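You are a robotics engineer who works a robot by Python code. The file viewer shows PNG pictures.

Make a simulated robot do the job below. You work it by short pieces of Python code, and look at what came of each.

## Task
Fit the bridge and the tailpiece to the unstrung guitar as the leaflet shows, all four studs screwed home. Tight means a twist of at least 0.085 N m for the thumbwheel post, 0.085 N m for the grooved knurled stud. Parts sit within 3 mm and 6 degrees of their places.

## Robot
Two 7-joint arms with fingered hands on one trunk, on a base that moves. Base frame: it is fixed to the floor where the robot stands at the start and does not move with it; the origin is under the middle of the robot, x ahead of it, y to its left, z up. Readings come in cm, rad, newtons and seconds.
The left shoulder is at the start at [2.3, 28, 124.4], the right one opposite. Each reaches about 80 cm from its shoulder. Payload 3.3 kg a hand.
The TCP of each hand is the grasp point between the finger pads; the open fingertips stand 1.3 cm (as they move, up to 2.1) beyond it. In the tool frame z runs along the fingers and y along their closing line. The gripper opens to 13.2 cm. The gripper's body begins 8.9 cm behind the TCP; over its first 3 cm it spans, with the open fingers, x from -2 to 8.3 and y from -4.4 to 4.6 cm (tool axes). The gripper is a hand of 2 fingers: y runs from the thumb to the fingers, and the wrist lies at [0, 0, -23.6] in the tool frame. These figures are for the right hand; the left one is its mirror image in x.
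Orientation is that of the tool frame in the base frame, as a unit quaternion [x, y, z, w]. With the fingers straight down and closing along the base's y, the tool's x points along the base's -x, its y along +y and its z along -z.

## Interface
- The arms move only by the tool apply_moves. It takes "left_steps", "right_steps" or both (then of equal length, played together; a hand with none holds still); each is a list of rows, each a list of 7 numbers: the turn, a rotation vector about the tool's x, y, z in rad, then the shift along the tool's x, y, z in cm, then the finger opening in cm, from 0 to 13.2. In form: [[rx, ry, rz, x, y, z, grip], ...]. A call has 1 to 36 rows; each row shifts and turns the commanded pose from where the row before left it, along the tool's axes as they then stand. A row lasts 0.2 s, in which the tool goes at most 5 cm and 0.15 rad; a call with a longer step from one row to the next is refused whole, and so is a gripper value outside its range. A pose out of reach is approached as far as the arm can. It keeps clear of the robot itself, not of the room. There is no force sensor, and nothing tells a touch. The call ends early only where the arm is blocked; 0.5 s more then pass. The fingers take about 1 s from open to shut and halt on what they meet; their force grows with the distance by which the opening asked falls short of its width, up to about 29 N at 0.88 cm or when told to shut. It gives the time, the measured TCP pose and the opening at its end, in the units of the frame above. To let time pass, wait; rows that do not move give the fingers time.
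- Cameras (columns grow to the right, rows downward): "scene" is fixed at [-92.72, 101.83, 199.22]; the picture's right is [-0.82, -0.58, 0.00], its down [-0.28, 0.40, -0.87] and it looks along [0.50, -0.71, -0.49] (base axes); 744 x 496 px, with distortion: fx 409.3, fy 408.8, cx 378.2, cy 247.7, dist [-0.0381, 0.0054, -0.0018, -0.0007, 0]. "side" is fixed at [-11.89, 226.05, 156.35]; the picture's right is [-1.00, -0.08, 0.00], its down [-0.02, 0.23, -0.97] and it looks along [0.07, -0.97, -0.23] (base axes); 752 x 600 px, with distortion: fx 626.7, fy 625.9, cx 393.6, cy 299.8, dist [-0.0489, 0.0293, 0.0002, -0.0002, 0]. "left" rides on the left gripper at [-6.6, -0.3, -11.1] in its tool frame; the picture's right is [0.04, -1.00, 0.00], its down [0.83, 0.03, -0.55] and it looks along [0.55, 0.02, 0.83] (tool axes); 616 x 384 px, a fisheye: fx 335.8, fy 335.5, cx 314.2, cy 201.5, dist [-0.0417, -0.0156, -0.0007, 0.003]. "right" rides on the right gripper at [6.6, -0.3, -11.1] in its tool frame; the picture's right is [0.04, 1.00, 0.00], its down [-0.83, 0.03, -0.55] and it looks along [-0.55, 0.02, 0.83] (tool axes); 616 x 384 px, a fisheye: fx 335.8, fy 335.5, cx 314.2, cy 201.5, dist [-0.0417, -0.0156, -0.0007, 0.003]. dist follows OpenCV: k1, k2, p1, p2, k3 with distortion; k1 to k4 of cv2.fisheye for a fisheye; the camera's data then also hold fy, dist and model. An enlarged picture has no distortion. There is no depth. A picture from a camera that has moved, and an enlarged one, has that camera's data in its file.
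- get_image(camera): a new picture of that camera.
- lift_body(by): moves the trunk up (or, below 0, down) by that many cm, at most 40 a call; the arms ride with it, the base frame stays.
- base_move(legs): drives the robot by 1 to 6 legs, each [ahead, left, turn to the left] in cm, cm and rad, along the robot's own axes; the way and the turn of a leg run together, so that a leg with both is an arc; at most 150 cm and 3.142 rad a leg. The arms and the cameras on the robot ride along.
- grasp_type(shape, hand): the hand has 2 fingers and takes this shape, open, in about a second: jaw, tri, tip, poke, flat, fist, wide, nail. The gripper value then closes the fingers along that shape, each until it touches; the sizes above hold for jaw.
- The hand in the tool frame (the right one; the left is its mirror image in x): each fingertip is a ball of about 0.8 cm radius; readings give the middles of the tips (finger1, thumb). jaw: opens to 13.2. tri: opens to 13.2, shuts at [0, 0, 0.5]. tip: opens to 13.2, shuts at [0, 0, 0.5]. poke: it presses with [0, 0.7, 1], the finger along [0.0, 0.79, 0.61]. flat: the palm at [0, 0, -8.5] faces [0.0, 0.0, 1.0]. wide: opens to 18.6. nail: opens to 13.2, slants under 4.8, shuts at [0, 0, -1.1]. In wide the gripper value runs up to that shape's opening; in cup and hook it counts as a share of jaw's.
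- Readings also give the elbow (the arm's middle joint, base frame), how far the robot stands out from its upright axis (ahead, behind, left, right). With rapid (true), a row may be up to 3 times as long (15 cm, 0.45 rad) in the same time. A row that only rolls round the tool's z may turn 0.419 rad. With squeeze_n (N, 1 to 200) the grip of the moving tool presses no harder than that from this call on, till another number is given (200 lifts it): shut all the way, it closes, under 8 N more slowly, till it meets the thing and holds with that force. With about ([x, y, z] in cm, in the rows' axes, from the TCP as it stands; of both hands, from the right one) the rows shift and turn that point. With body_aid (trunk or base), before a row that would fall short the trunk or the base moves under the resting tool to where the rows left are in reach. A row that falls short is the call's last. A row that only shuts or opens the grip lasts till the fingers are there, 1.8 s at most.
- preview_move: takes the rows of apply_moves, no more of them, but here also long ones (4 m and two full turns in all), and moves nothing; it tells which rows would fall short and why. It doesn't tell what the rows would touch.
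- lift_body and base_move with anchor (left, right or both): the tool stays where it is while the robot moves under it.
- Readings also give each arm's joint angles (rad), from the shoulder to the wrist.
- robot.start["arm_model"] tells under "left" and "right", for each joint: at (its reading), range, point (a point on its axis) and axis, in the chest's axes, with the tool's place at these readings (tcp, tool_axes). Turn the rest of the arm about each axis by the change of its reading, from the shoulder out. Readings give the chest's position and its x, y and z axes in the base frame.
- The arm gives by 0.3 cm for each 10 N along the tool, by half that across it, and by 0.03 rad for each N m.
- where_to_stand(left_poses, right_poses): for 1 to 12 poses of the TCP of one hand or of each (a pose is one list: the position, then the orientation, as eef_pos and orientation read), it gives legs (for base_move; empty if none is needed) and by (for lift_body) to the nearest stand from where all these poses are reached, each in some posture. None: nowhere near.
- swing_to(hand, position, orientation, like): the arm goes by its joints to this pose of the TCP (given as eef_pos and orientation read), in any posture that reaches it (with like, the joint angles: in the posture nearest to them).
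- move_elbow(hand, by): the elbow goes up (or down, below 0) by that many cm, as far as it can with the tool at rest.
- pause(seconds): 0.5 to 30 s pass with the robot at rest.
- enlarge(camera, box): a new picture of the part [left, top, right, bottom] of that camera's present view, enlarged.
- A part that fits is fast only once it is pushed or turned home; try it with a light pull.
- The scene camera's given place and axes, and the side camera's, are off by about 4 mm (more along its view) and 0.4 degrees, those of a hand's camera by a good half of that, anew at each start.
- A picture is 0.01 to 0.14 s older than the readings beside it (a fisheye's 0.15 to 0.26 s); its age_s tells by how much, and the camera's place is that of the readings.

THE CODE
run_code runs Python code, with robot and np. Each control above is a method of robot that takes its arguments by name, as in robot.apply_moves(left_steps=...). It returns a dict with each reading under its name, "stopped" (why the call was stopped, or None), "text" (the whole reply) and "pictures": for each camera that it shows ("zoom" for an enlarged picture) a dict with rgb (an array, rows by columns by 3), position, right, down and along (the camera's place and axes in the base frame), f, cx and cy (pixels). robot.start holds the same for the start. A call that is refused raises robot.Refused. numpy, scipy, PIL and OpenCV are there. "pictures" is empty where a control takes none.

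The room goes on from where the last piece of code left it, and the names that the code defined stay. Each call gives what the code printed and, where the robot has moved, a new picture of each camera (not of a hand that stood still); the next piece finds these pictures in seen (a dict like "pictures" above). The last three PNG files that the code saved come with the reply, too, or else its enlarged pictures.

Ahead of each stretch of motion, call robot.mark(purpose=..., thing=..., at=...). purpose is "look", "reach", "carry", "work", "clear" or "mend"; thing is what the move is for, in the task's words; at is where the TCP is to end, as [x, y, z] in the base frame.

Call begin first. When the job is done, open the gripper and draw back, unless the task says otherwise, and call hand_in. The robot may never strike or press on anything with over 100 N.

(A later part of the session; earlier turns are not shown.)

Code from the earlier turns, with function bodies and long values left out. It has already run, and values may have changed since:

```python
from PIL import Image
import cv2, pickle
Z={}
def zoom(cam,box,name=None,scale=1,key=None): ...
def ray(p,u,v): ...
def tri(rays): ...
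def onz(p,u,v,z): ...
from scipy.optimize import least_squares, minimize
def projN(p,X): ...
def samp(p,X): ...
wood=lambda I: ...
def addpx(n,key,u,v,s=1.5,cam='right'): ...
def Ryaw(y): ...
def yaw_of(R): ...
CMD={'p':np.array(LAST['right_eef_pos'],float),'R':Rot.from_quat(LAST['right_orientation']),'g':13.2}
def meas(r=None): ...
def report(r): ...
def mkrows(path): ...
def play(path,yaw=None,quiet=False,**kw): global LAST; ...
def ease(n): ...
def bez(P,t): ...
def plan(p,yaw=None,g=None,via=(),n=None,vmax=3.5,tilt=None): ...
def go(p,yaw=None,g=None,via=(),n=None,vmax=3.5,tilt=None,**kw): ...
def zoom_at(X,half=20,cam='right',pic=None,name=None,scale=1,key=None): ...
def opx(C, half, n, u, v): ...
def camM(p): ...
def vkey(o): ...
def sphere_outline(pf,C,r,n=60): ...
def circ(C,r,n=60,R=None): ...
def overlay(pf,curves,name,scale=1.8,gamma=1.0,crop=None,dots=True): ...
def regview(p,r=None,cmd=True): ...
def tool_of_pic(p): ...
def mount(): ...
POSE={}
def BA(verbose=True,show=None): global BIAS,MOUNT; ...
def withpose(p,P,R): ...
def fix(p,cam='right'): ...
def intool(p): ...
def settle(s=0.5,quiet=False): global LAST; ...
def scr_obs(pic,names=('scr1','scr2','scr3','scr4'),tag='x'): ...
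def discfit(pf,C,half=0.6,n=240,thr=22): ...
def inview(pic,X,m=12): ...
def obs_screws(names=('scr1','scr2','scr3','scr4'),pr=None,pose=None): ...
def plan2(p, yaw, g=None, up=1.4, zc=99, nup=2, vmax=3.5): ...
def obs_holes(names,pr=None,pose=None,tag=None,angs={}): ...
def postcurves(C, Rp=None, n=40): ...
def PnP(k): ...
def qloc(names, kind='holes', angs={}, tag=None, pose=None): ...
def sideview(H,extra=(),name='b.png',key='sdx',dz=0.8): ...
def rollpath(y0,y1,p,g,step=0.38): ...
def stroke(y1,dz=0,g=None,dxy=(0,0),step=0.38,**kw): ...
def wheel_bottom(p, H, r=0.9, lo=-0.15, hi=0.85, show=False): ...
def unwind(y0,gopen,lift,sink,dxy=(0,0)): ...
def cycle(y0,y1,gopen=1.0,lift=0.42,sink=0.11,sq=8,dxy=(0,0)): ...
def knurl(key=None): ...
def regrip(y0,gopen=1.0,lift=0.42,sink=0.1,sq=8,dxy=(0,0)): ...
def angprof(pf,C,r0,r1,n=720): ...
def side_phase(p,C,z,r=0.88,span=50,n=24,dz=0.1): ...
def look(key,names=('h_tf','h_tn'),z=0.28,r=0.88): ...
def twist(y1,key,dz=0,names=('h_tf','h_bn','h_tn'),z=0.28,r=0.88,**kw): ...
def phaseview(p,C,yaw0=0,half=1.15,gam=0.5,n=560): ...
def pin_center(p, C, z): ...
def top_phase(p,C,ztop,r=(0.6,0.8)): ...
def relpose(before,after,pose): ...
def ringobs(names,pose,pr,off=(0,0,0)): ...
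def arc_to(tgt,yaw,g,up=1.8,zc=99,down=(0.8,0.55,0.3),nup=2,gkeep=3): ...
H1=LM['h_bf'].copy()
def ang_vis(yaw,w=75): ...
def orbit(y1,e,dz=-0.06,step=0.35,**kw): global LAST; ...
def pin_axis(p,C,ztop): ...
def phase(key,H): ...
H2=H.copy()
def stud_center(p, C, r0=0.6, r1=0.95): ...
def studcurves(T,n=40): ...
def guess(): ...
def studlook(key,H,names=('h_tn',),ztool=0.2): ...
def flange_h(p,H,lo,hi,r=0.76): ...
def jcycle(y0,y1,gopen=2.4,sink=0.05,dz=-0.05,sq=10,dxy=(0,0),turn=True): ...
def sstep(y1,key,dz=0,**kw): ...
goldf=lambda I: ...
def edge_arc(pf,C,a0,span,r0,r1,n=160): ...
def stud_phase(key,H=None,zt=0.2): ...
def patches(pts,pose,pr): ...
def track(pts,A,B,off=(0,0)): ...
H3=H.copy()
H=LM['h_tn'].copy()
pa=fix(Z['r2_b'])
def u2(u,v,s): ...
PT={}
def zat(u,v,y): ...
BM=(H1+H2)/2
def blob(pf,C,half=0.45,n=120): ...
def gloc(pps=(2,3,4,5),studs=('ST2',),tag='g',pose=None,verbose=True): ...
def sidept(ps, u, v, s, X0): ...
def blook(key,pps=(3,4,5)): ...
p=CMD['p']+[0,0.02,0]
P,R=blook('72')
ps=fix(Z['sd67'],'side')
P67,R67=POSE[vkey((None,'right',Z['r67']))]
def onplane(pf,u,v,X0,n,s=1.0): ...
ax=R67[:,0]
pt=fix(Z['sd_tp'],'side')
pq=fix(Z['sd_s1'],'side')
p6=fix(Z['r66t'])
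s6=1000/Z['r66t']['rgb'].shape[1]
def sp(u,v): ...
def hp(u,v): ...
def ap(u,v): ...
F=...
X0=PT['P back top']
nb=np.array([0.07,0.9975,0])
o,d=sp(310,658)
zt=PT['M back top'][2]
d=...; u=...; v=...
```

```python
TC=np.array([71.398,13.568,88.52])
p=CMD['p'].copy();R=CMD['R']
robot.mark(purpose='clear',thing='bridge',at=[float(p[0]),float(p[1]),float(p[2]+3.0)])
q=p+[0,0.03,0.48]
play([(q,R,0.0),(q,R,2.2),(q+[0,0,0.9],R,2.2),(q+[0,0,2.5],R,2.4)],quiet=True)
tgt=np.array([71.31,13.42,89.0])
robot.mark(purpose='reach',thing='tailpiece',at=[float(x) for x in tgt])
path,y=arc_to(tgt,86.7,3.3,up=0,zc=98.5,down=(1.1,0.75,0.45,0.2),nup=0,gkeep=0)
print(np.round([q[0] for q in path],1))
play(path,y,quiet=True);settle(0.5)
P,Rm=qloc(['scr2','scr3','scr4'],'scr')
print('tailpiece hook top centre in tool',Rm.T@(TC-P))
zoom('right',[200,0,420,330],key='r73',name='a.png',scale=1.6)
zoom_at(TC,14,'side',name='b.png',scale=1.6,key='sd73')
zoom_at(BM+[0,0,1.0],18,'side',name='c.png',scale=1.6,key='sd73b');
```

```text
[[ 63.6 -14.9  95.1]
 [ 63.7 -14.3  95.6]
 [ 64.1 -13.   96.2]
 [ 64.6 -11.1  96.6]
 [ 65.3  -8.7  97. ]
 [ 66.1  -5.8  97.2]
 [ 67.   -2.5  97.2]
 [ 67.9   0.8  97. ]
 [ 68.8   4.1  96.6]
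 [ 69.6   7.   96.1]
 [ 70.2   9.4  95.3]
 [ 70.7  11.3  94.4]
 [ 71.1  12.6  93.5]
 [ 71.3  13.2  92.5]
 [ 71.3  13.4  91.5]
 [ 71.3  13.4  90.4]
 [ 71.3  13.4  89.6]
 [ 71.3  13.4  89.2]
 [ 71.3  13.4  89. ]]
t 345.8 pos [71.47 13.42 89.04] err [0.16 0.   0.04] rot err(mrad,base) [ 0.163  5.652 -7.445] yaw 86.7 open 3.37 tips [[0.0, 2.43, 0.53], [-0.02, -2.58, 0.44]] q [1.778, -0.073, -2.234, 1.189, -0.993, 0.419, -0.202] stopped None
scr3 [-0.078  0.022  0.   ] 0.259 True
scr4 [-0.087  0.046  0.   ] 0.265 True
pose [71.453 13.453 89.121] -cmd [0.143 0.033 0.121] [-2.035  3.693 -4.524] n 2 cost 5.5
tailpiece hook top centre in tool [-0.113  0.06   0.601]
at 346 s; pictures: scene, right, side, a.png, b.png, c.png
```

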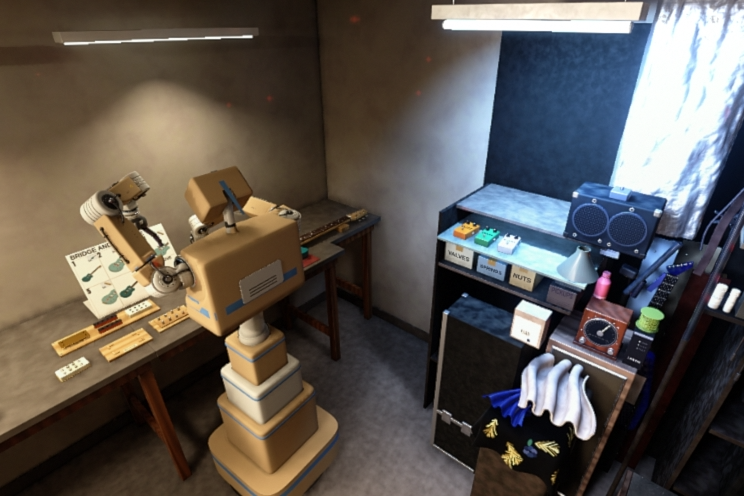

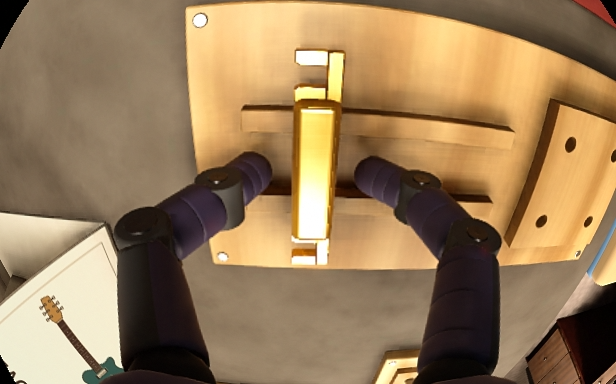

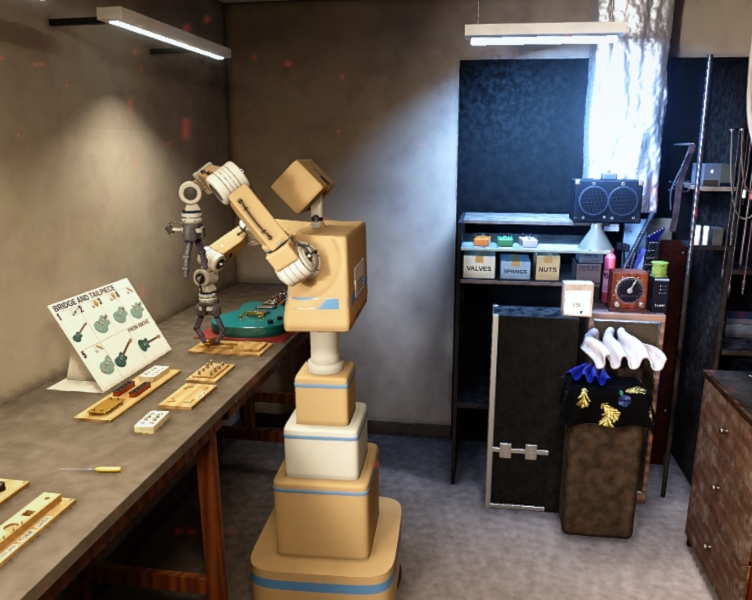

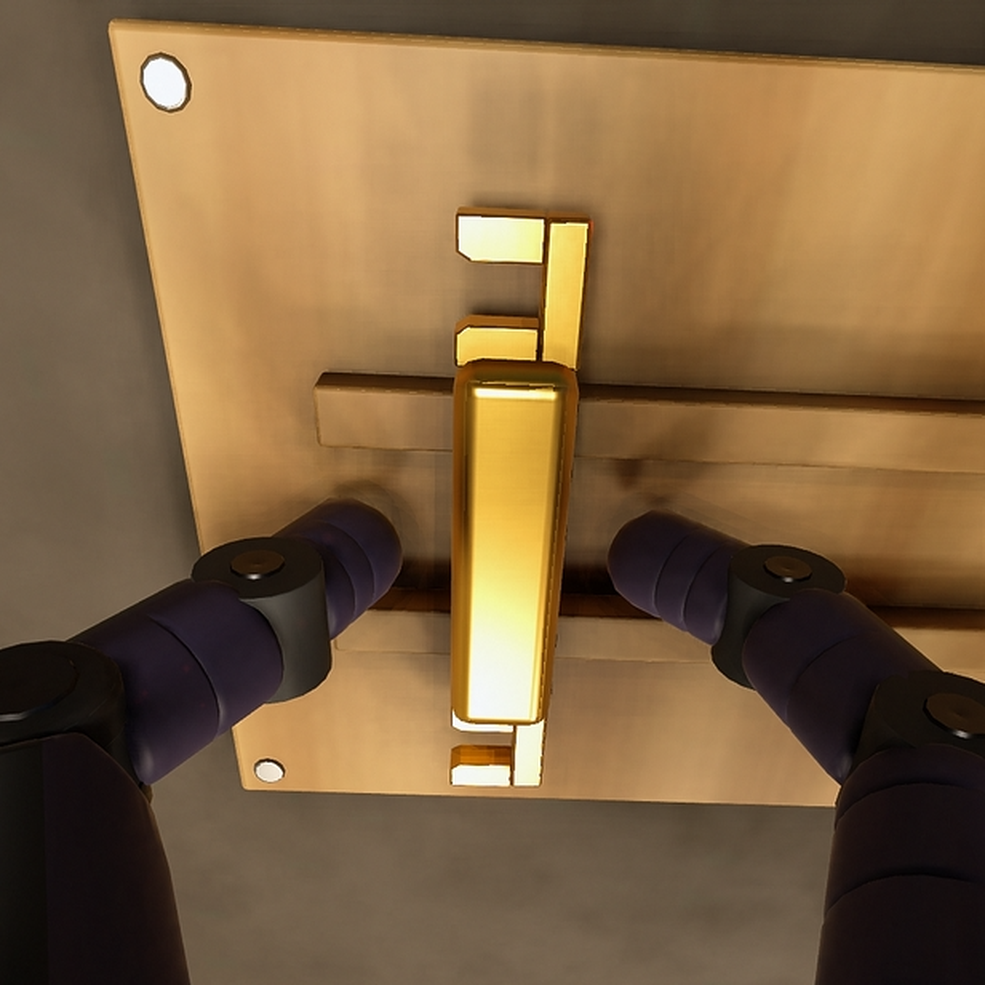

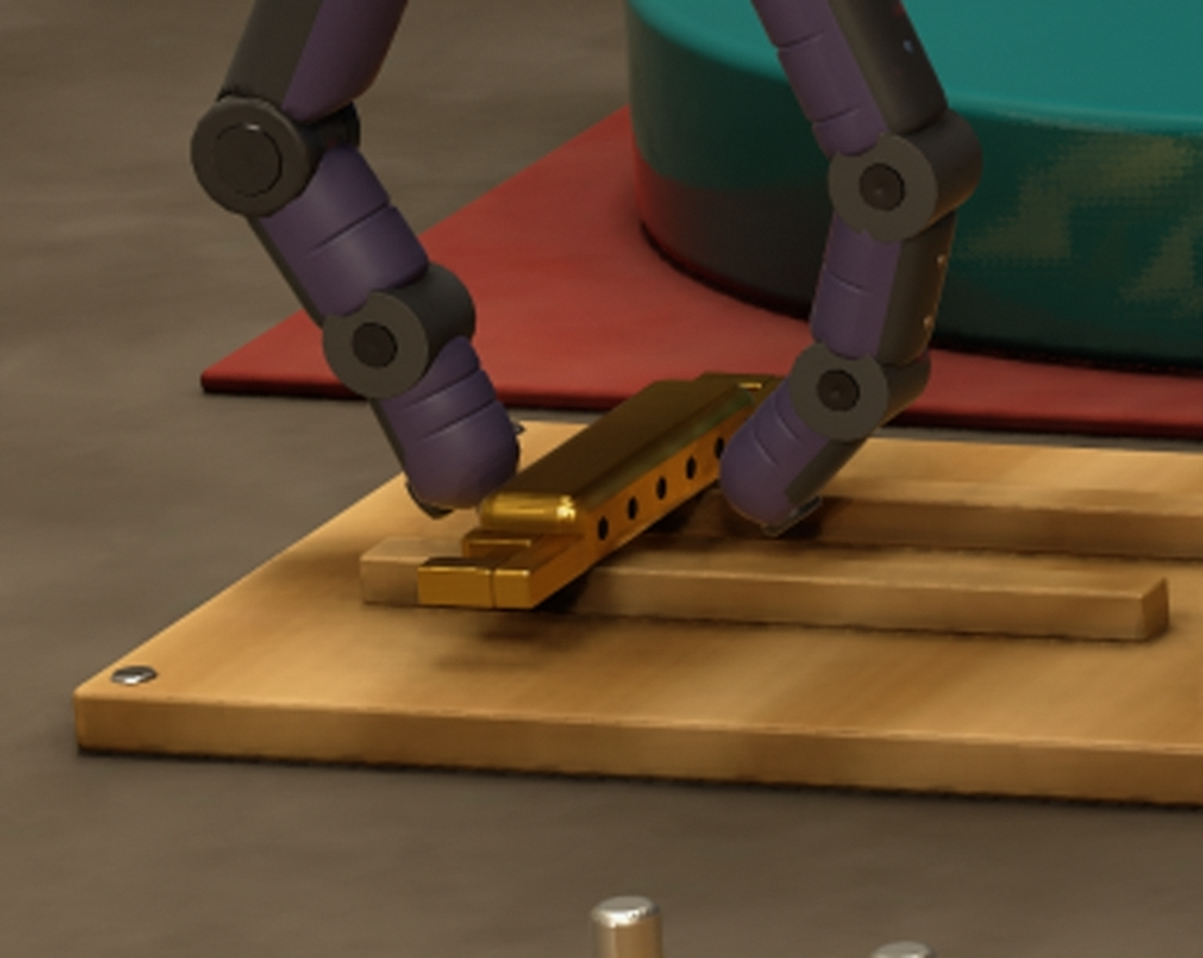

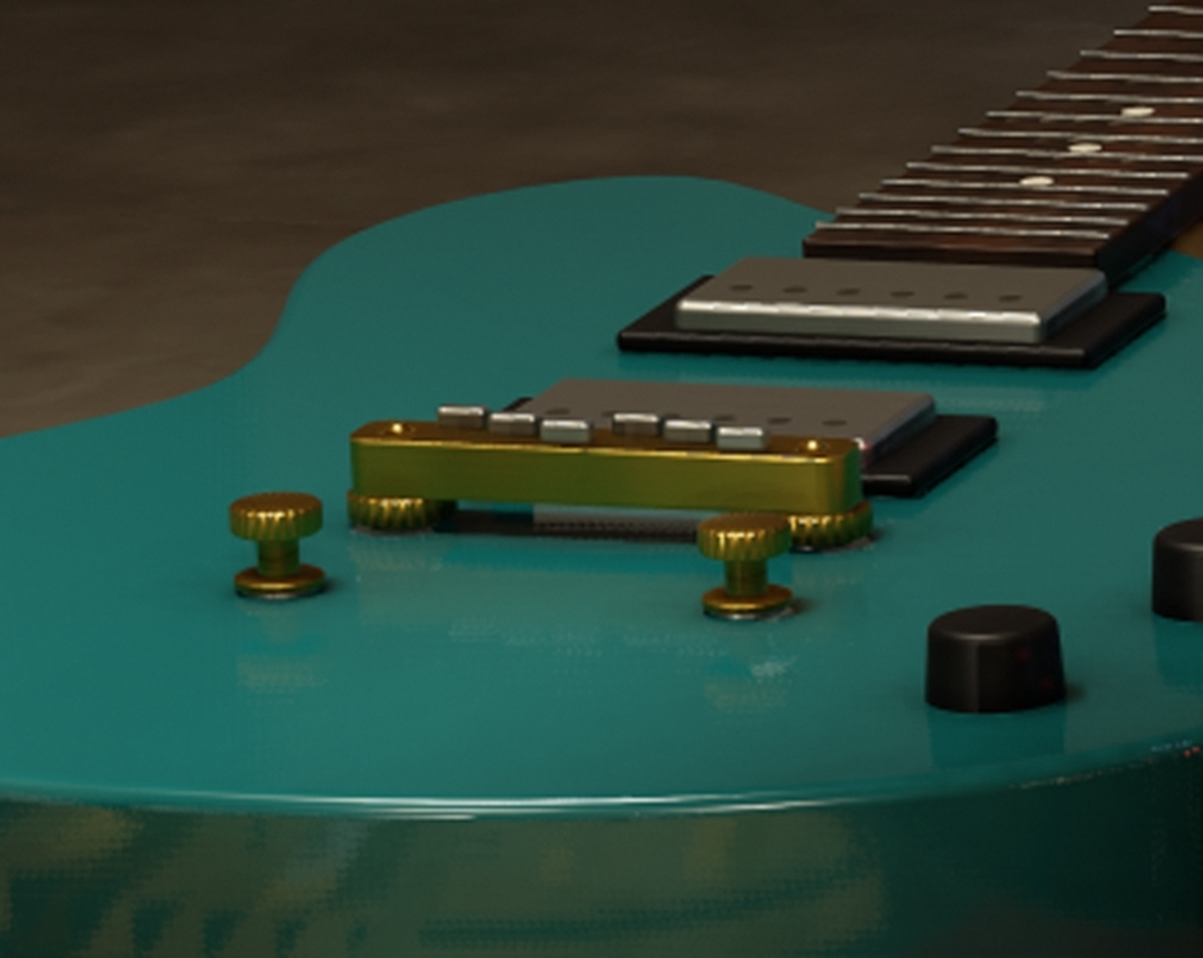

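```python
zoom('right',[280,35,360,115],key='r73n');zoom('right',[270,205,350,285],key='r73f')
Image.fromarray(np.hstack([Z['r73n']['rgb'],Z['r73f']['rgb']])).save('a.png')
pt0=withpose(Z['r73'],np.zeros(3),np.eye(3))
for z in (0.5,0.6,0.7,0.8):
    Q=[onz(pt0,*u2(u,v,1.6),z) for u,v in [(456,214),(591,221),(450,785),(541,787)]]
    print(z,np.round(np.mean(Q,0),3),'len',round(np.linalg.norm(Q[0]-Q[2]),3),round(np.linalg.norm(Q[1]-Q[3]),3),'w',round(np.linalg.norm(Q[0]-Q[1]),3),round(np.linalg.norm(Q[2]-Q[3]),3),'ang',np.degrees(np.arctan2(*(Q[0]+Q[1]-Q[2]-Q[3])[[1,0]])))
```

```text
0.5 [-0.056  0.029  0.5  ] len 10.067 10.038 w 1.735 1.771 ang 0.4339700858233765
0.6 [-0.111  0.031  0.6  ] len 10.152 10.122 w 1.749 1.786 ang 0.43397008582337593
0.7 [-0.167  0.032  0.7  ] len 10.236 10.207 w 1.764 1.801 ang 0.43397008582337604
0.8 [-0.223  0.034  0.8  ] len 10.321 10.291 w 1.778 1.816 ang 0.4339700858233754
at 346 s; pictures: a.png
```

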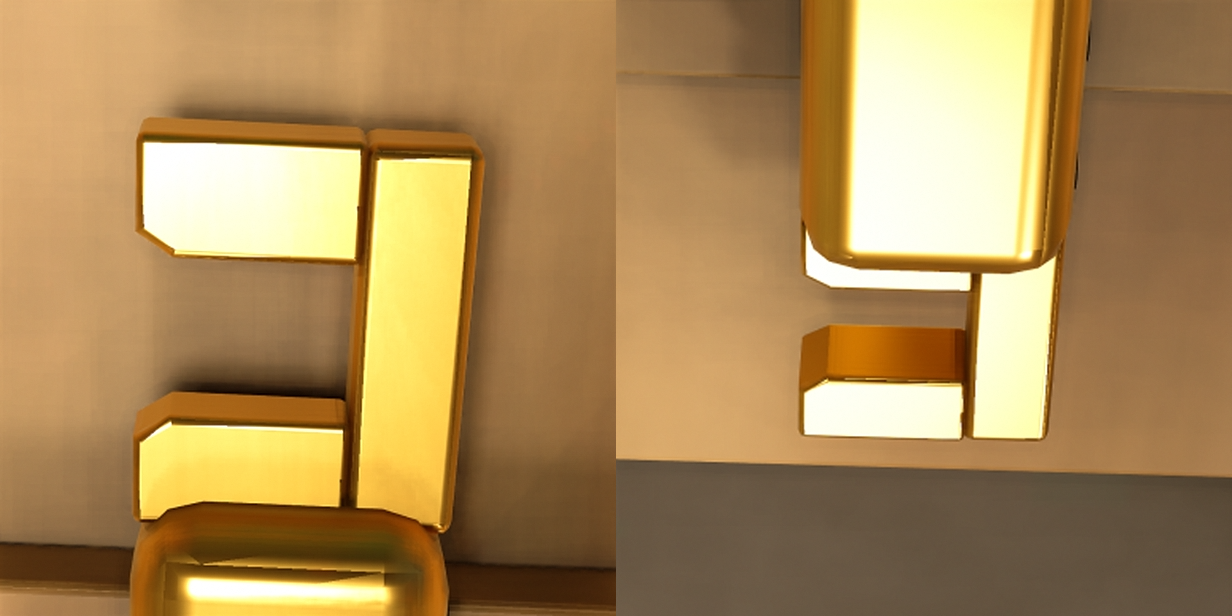

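```python
p=CMD['p']+[-0.01,0.11,-0.04];R=Ryaw(86.4)
play([(p,R,2.9),(p,R,0.0)],86.4,quiet=True,squeeze_n=22);settle(0.5)
zoom('right',[200,0,420,330],key='r74',name='a.png',scale=1.6)
zoom_at(TC,14,'side',name='b.png',scale=1.6,key='sd74')
zoom('right',[280,35,360,115],key='r74n');zoom('right',[270,205,350,285],key='r74f')
Image.fromarray(np.hstack([Z['r74n']['rgb'],Z['r74f']['rgb']])).save('c.png')
```

```text
t 347.9 pos [71.49 13.57 88.93] err [ 0.19  0.04 -0.03] rot err(mrad,base) [-1.191  7.109 -7.86 ] yaw 86.4 open 1.51 tips [[0.02, 1.39, 0.48], [0.06, -1.42, 0.33]] q [1.772, -0.079, -2.234, 1.18, -0.995, 0.421, -0.197] stopped None
at 348 s; pictures: scene, right, side, a.png, b.png, c.png
```

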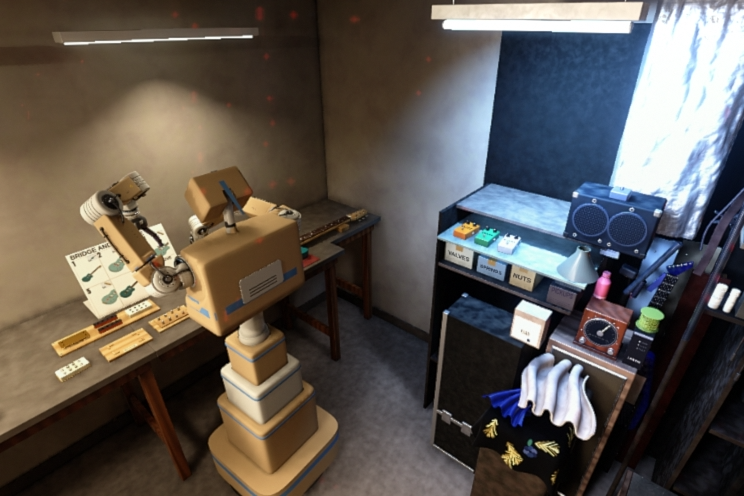

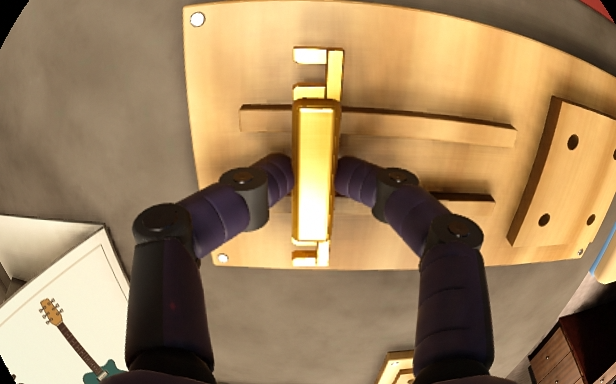

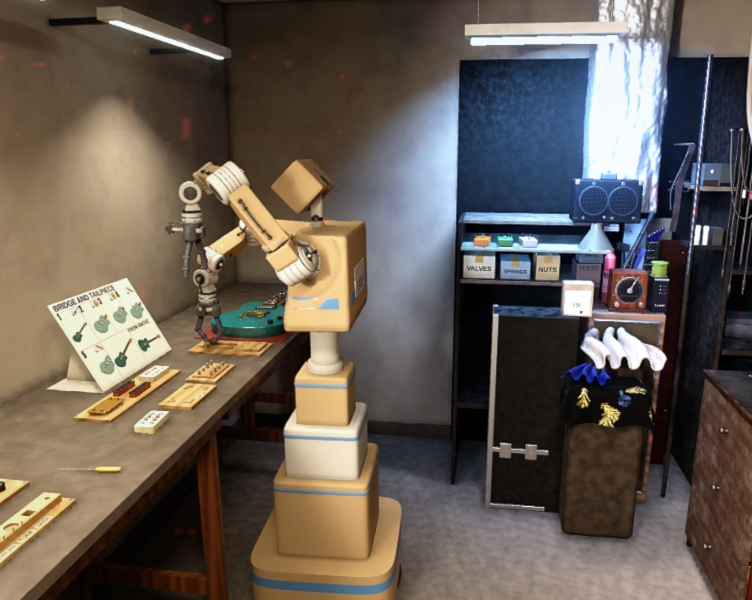

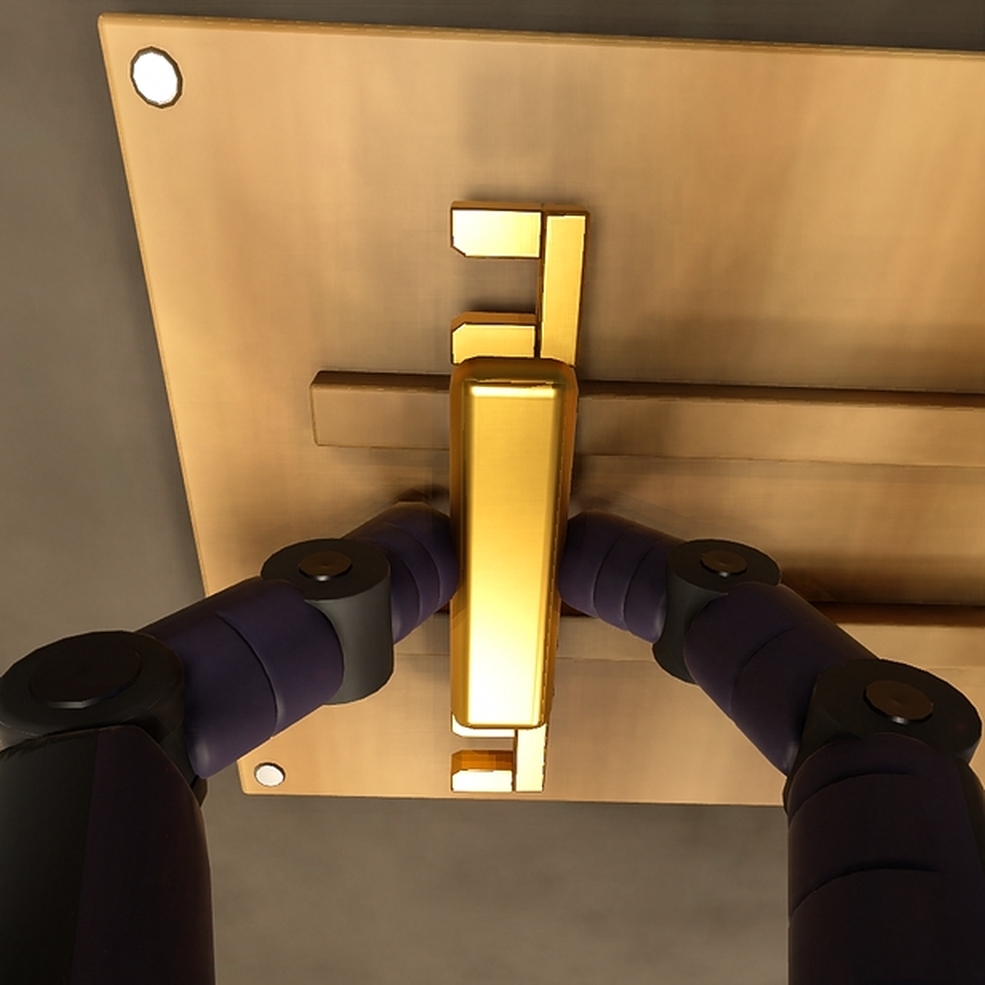

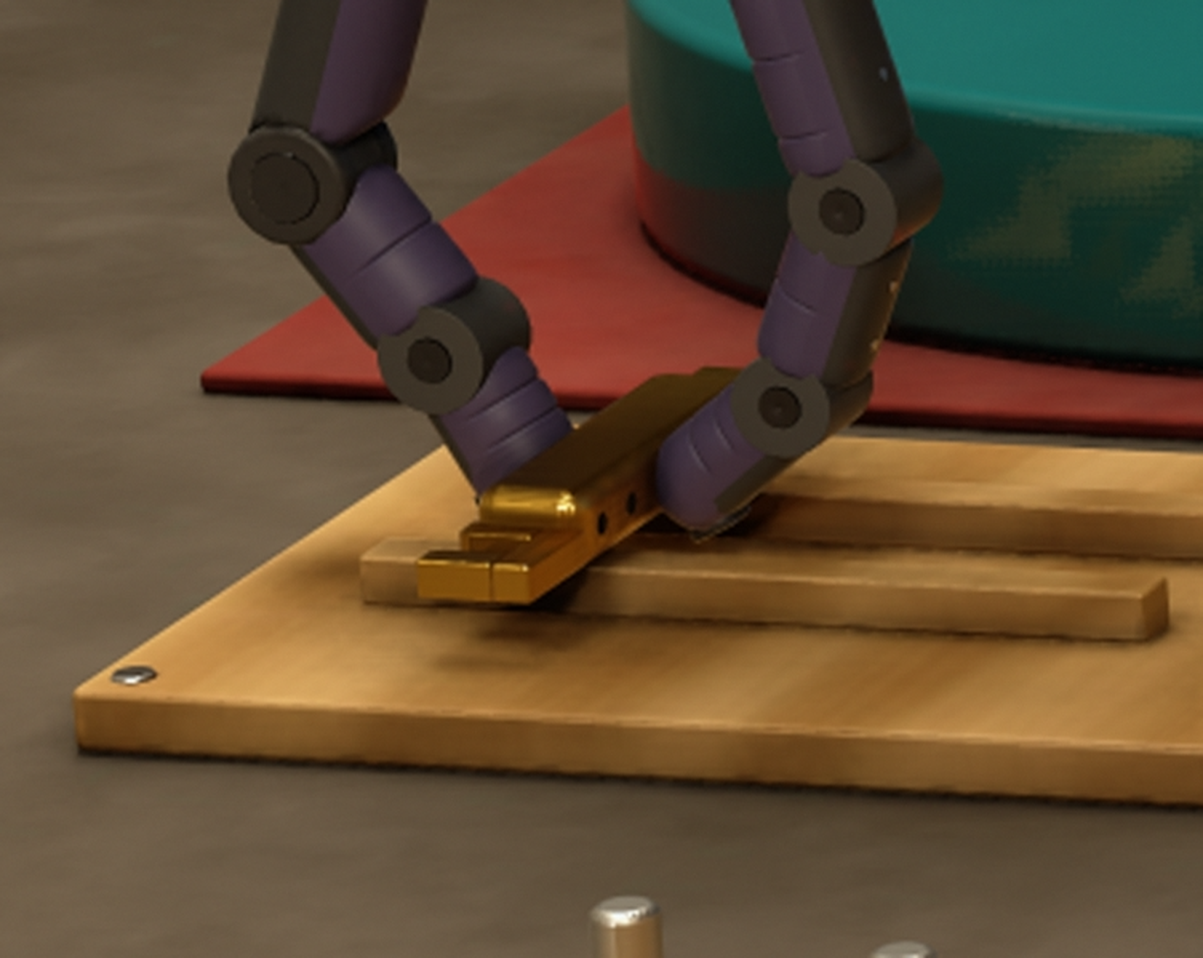

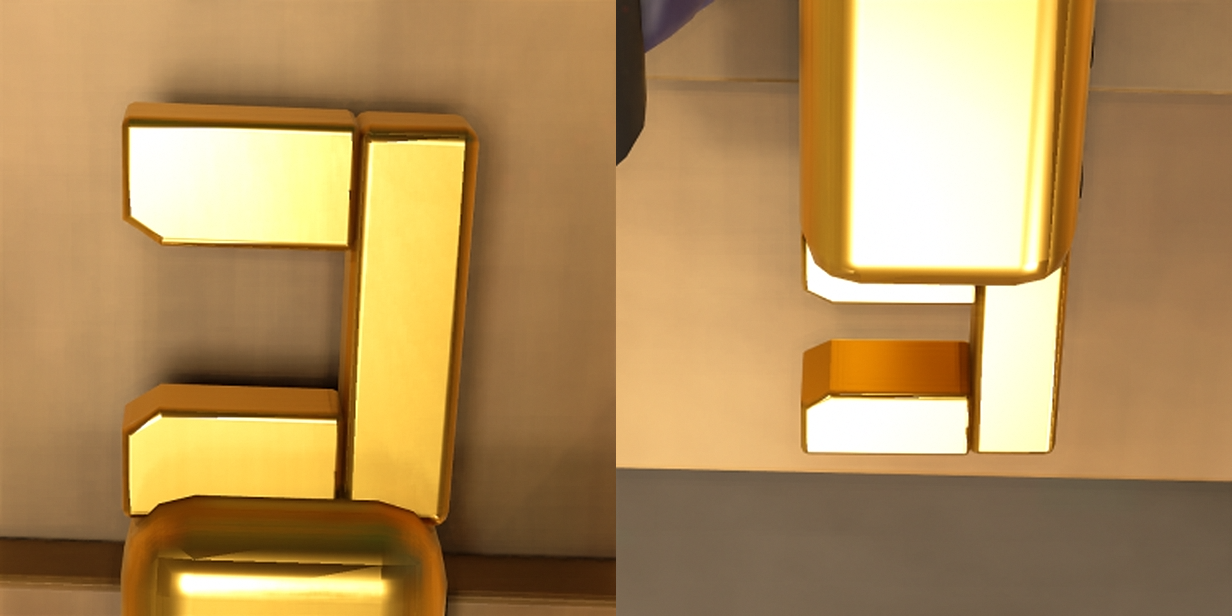

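```python
def tp_in_tool(kn,kf,pts,L=None):
    a=withpose(Z[kn],np.zeros(3),np.eye(3));b=withpose(Z[kf],np.zeros(3),np.eye(3))
    def Q(z): return np.array([onz(a,*pts[0],z),onz(a,*pts[1],z),onz(b,*pts[2],z),onz(b,*pts[3],z)])
    ln=lambda q:(np.linalg.norm(q[0]-q[2])+np.linalg.norm(q[1]-q[3]))/2
    z=0.64 if L is None else least_squares(lambda z:ln(Q(z[0]))-L,[0.5]).x[0]
    q=Q(z);print('centre',q.mean(0),'len',ln(q),'w',np.linalg.norm(q[0]-q[1]),np.linalg.norm(q[2]-q[3]),'ang',np.degrees(np.arctan2(*(q[0]+q[1]-q[2]-q[3])[[1,0]])))
    return q,ln(q)
q0,L0=tp_in_tool('r73n','r73f',[(141,137),(478,152),(187,437),(431,439)])
q1,_=tp_in_tool('r74n','r74f',[(127,121),(472,136),(189,453),(437,453)],L0)
P,Rm=qloc(['scr3','scr4'],'scr')
TM=(H+H3)/2;print(TM,np.degrees(np.arctan2(*(H3-H)[[1,0]])),np.linalg.norm(H3-H))
```

```text
centre [-0.141  0.05   0.64 ] len 10.179036342412996 w 1.7300344290978449 1.7600512168076854 ang 0.3801676170678556
centre [-0.035  0.034  0.385] len 10.17903634689041 w 1.726685235186434 1.7597416994411745 ang -0.11039672684903705
scr3 [-0.053  0.164  0.   ] 0.26 True
scr4 [-0.031  0.096  0.   ] 0.264 True
pose [71.458 13.544 88.962] -cmd [0.158 0.014 0.002] [-2.32   5.849 -6.958] n 2 cost 2.9
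[ 63.781 -10.459  90.854] -4.13650586263964 8.206963860147326
at 348 s; pictures: 841_zoom.png, 842_zoom.png
```

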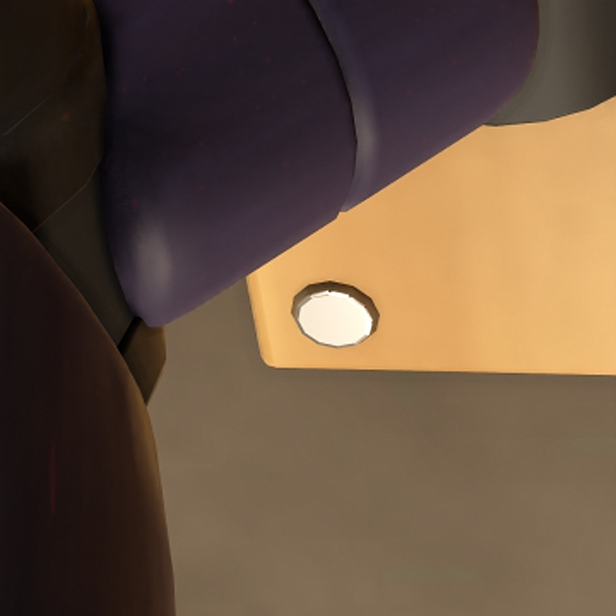

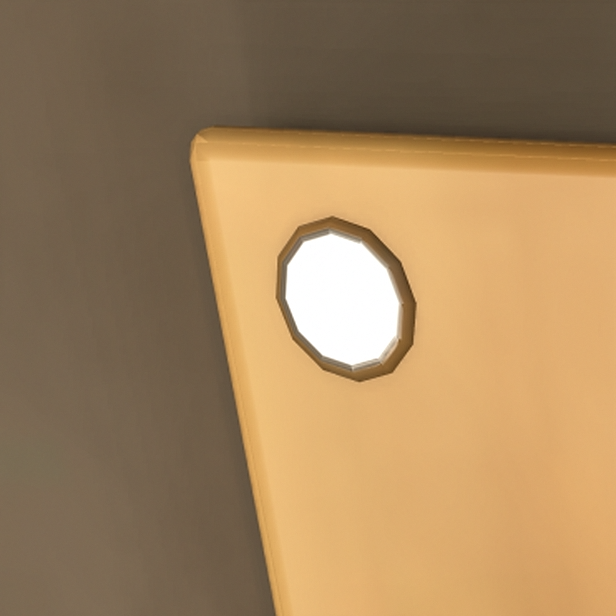

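```python
P74,R74=P,Rm
p74=fix(Z['sd74'],'side');p67=fix(Z['sd67'],'side');p73=fix(Z['sd73'],'side')
def crop(pf,X,name,s=5,h=300,curves=()):
    u,v=(projN(pf,X)*s).astype(int);im=overlay(pf,list(curves),None,s,0.6,crop=(u-h,v-h,u+h,v+h));return im
a=crop(p67,P67+R67@[0,1.2,0.9],None,curves=[P67+R67@[0,1.25,1.3],P67+R67@[0,1.25,1.4],P67+R67@[0,1.25,1.2]])
b=crop(p74,P74+R74@[0,1.4,0.9],None,curves=[P74+R74@[0,1.45,1.3],P74+R74@[0,1.45,1.4],P74+R74@[0,1.45,1.2]])
Image.fromarray(np.hstack([a,b])).save('a.png')
ax=R67[:,0]
print('bridge end bottom in tool',R67.T@(onplane(p67,505,618,P67-ax*4.42,ax,1.6)-P67),'top',R67.T@(onplane(p67,505,557,P67-ax*4.42,ax,1.6)-P67))
ax=R74[:,0]
print('tp end bottom in tool',R74.T@(onplane(p74,492,601,P74-ax*5.13,ax,1.6)-P74),'top',R74.T@(onplane(p74,492,564,P74-ax*5.13,ax,1.6)-P74))
print('nail',R74.T@(onplane(p74,697,541,P74-ax*0.3,ax,1.6)-P74))
P73,R73=POSE[vkey((None,'right',Z['r73']))];ax=R73[:,0]
print('open: finger nail',R73.T@(onplane(p73,773,535,P73-ax*0.3,ax,1.6)-P73),'thumb nail',R73.T@(onplane(p73,437,518,P73-ax*0.3,ax,1.6)-P73))
```

```text
bridge end bottom in tool [-4.42   0.262  0.896] top [-4.42   0.327 -0.062]
tp end bottom in tool [-5.13   0.335  0.9  ] top [-5.13   0.38   0.319]
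nail [-0.3    1.37   1.436]
open: finger nail [-0.3    2.552  1.478] thumb nail [-0.3   -2.845  1.436]
at 348 s; pictures: a.png
```

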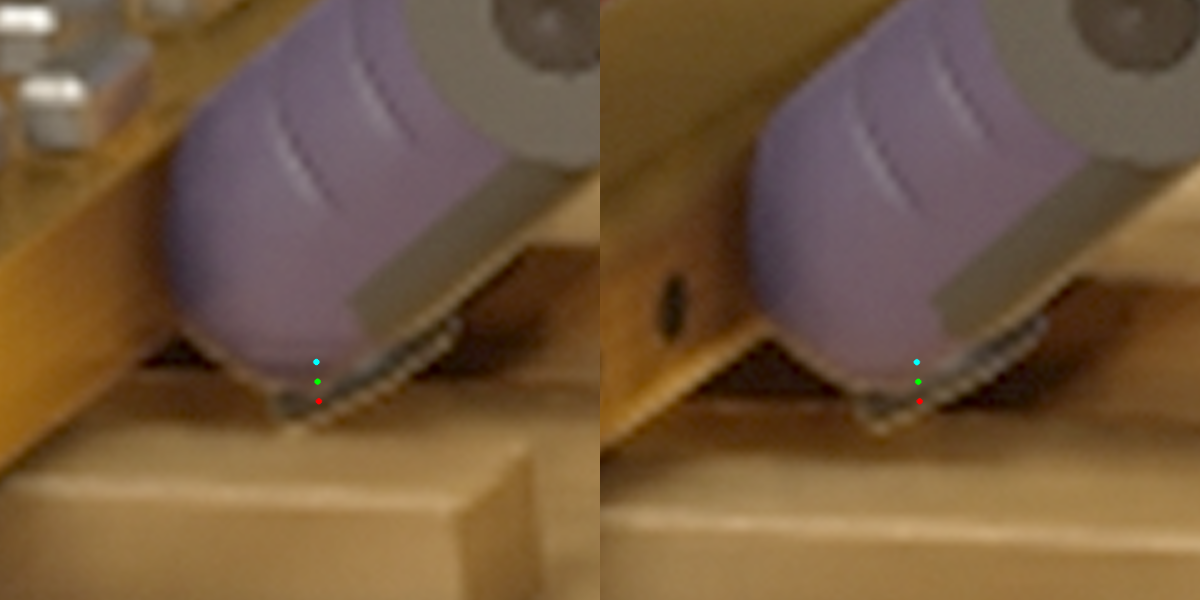

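```python
robot.mark(purpose='mend',thing='tailpiece',at=[71.4,13.55,89.25])
p=CMD['p'].copy();R=CMD['R'];q=p+[-0.02,0,0.33]
play([(p,R,2.5),(q,R,2.5)],quiet=True);settle(0.5)
P,Rm=qloc(['scr3','scr4'],'scr')
zoom('right',[280,35,360,115],key='r75n');zoom('right',[270,205,350,285],key='r75f')
Image.fromarray(np.hstack([Z['r75n']['rgb'],Z['r75f']['rgb']])).save('c.png')
zoom_at(TC,14,'side',name='b.png',scale=1.6,key='sd75')
# rise of the hand, from the knuckle in the side view
def shift(k0,k1,box,m=40):
    g0=cv2.cvtColor(Z[k0]['rgb'],cv2.COLOR_RGB2GRAY).astype(np.float32);g1=cv2.cvtColor(Z[k1]['rgb'],cv2.COLOR_RGB2GRAY).astype(np.float32)
    x0,y0,x1,y1=box;T=g0[y0:y1,x0:x1];X0=max(0,x0-m);Y0=max(0,y0-m);S=g1[Y0:y1+m,X0:x1+m]
    c=cv2.matchTemplate(S,T,cv2.TM_CCOEFF_NORMED);j,i=np.unravel_index(c.argmax(),c.shape)
    f=lambda a,b,d:0.5*(a-d)/(a-2*b+d)
    di=f(c[j,i-1],c[j,i],c[j,i+1]) if 0<i<c.shape[1]-1 else 0;dj=f(c[j-1,i],c[j,i],c[j+1,i]) if 0<j<c.shape[0]-1 else 0
    return np.array([i+di+X0-x0,j+dj+Y0-y0]),float(c.max())
sn,_=shift('r73n','r75n',(120,105,490,280));sf,_=shift('r73f','r75f',(175,320,445,450));print(sn,sf)
```

```text
t 349.8 pos [71.34 13.41 89.34] err [ 0.06 -0.12  0.05] rot err(mrad,base) [-2.561  8.572 -6.496] yaw 86.4 open 2.6 tips [[0.05, 2.04, 0.45], [-0.05, -2.15, 0.38]] q [1.782, -0.073, -2.229, 1.19, -1.0, 0.422, -0.195] stopped None
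scr3 [-0.147  0.104  0.   ] 0.26 True
scr4 [-0.12   0.076  0.   ] 0.264 True
pose [71.428 13.471 89.389] -cmd [ 0.148 -0.059  0.099] [-2.808  4.582 -7.519] n 2 cost 6.7
[-19.822 -15.102] [ -1.282 -27.319]
at 350 s; pictures: scene, right, side, c.png, b.png
```

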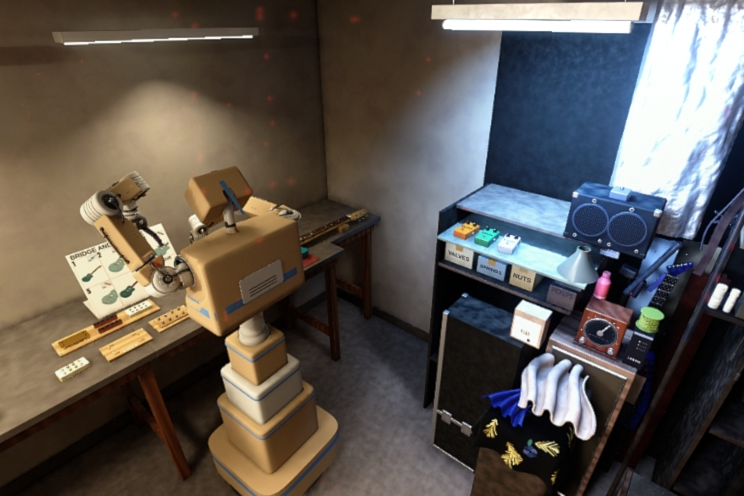

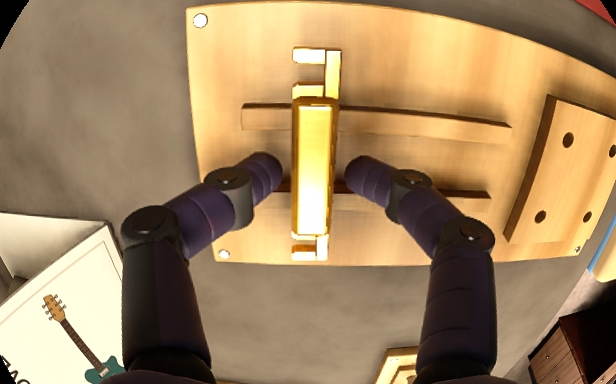

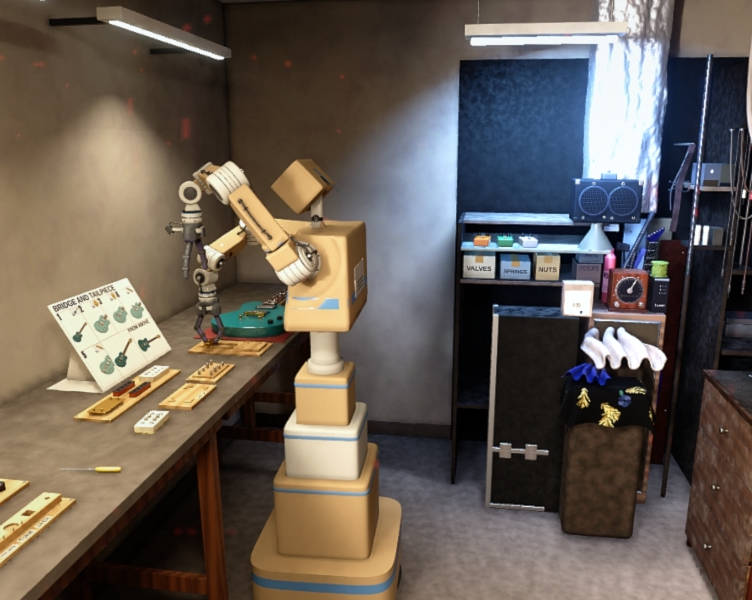

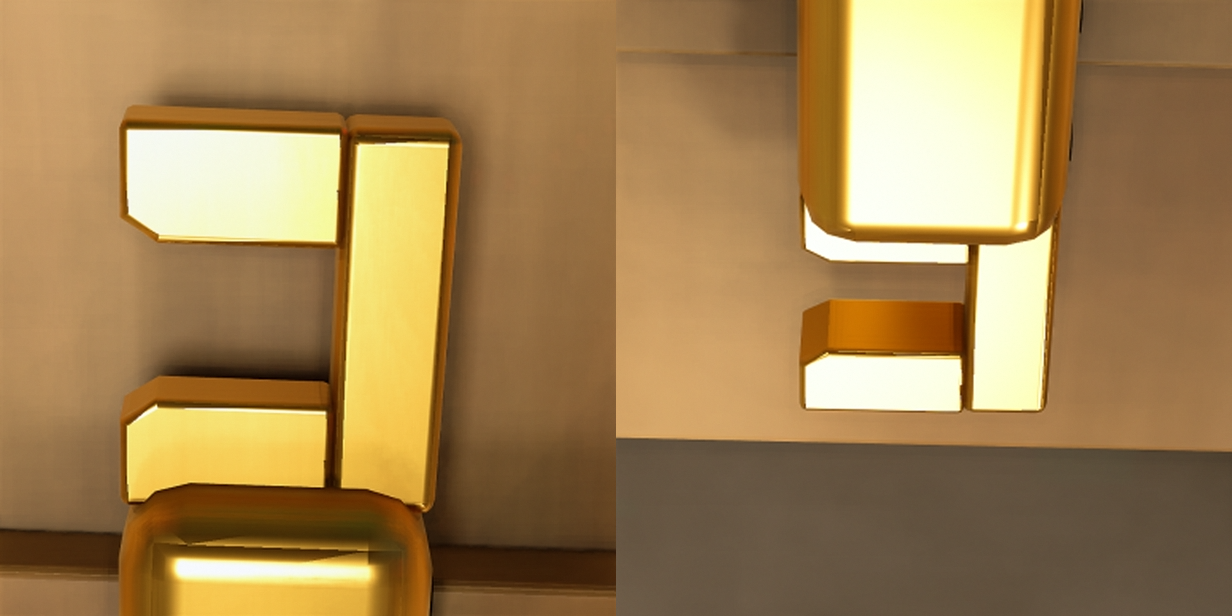

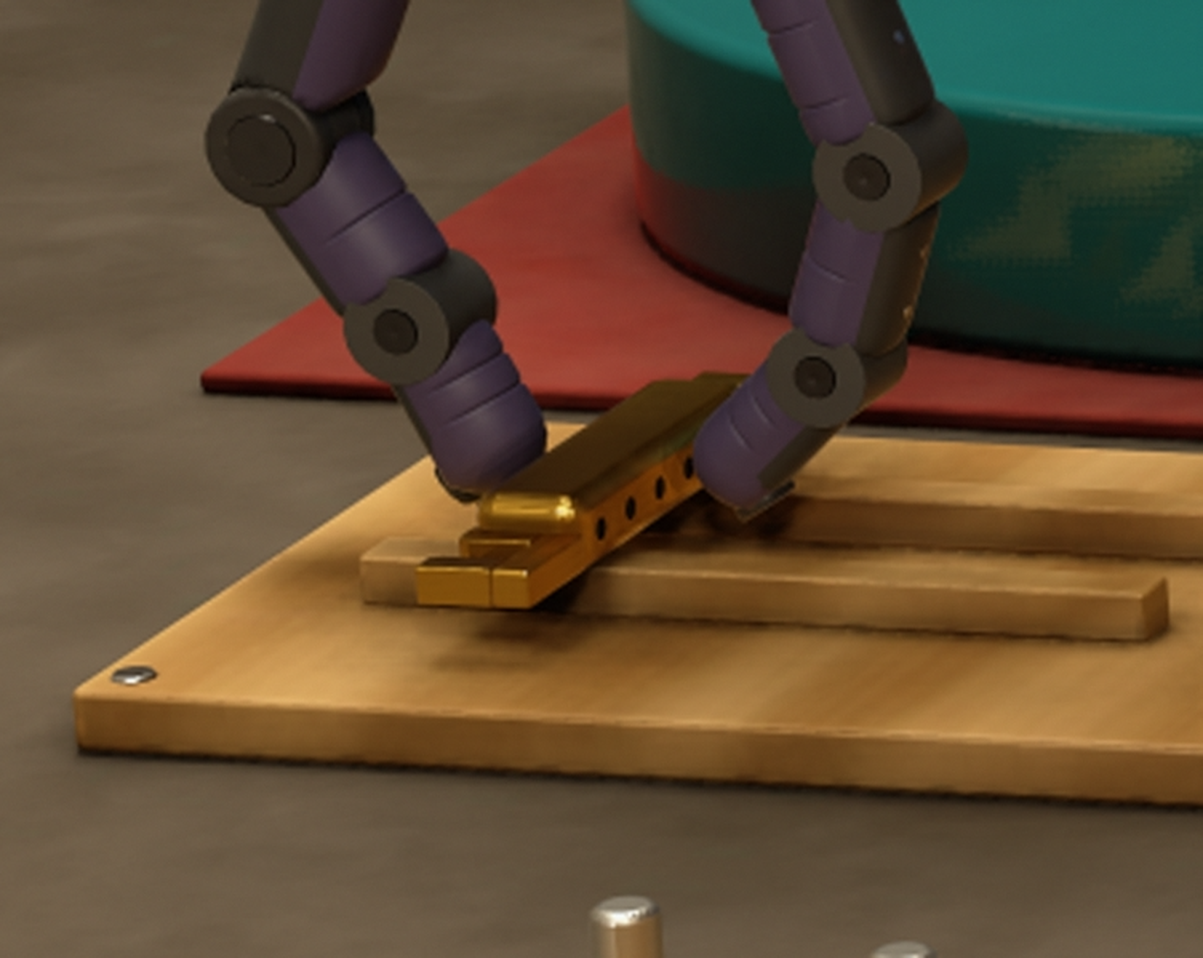

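```python
q2,_=tp_in_tool('r75n','r75f',[(124,123),(457,138),(186,410),(430,412)],L0)
p=CMD['p']+[0,0.03,-0.09];R=CMD['R']
play([(p,R,2.2),(p,R,0.0)],quiet=True,squeeze_n=22);settle(0.5)
P,Rm=qloc(['scr3','scr4'],'scr')
zoom('right',[280,35,360,115],key='r76n');zoom('right',[270,205,350,285],key='r76f')
Image.fromarray(np.hstack([Z['r76n']['rgb'],Z['r76f']['rgb']])).save('c.png')
zoom_at(TC,14,'side',name='b.png',scale=1.6,key='sd76')
def corners(kn,kf):
    base=[(127,121),(472,136),(189,453),(437,453)];out=[]
    for (u,v),k0,k1 in zip(base,['r74n','r74n','r74f','r74f'],[kn,kn,kf,kf]):
        s,c=shift(k0,k1,(u-45,v-45,u+45,v+45),60);out.append((u+s[0],v+s[1]))
    return out
c=corners('r76n','r76f');print(np.round(c,1));q3,_=tp_in_tool('r76n','r76f',c,L0)
```

```text
centre [-0.112 -0.004  0.887] len 10.179036342412996 w 1.7384369838949298 1.7800961806364026 ang -0.10182916752440162
t 351.5 pos [71.53 13.65 89.26] err [0.25 0.09 0.06] rot err(mrad,base) [-2.561  8.572 -6.496] yaw 86.4 open 1.79 tips [[0.07, 1.31, 0.43], [-0.03, -1.48, 0.31]] q [1.78, -0.077, -2.229, 1.185, -1.0, 0.422, -0.195] stopped None
scr3 [-0.038  0.142  0.   ] 0.26 True
scr4 [-0.008  0.126  0.   ] 0.264 True
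pose [71.431 13.579 89.309] -cmd [0.151 0.019 0.109] [-2.72   4.6   -7.498] n 2 cost 5.3
[[121.6 102.7]
 [457.8 118.1]
 [183.8 419.7]
 [428.2 419.7]]
centre [ 0.009 -0.017  0.671] len 10.179036342412996 w 1.716505837685454 1.7567898336630816 ang -0.07709317350554312
at 352 s; pictures: scene, right, side, c.png, b.png
```

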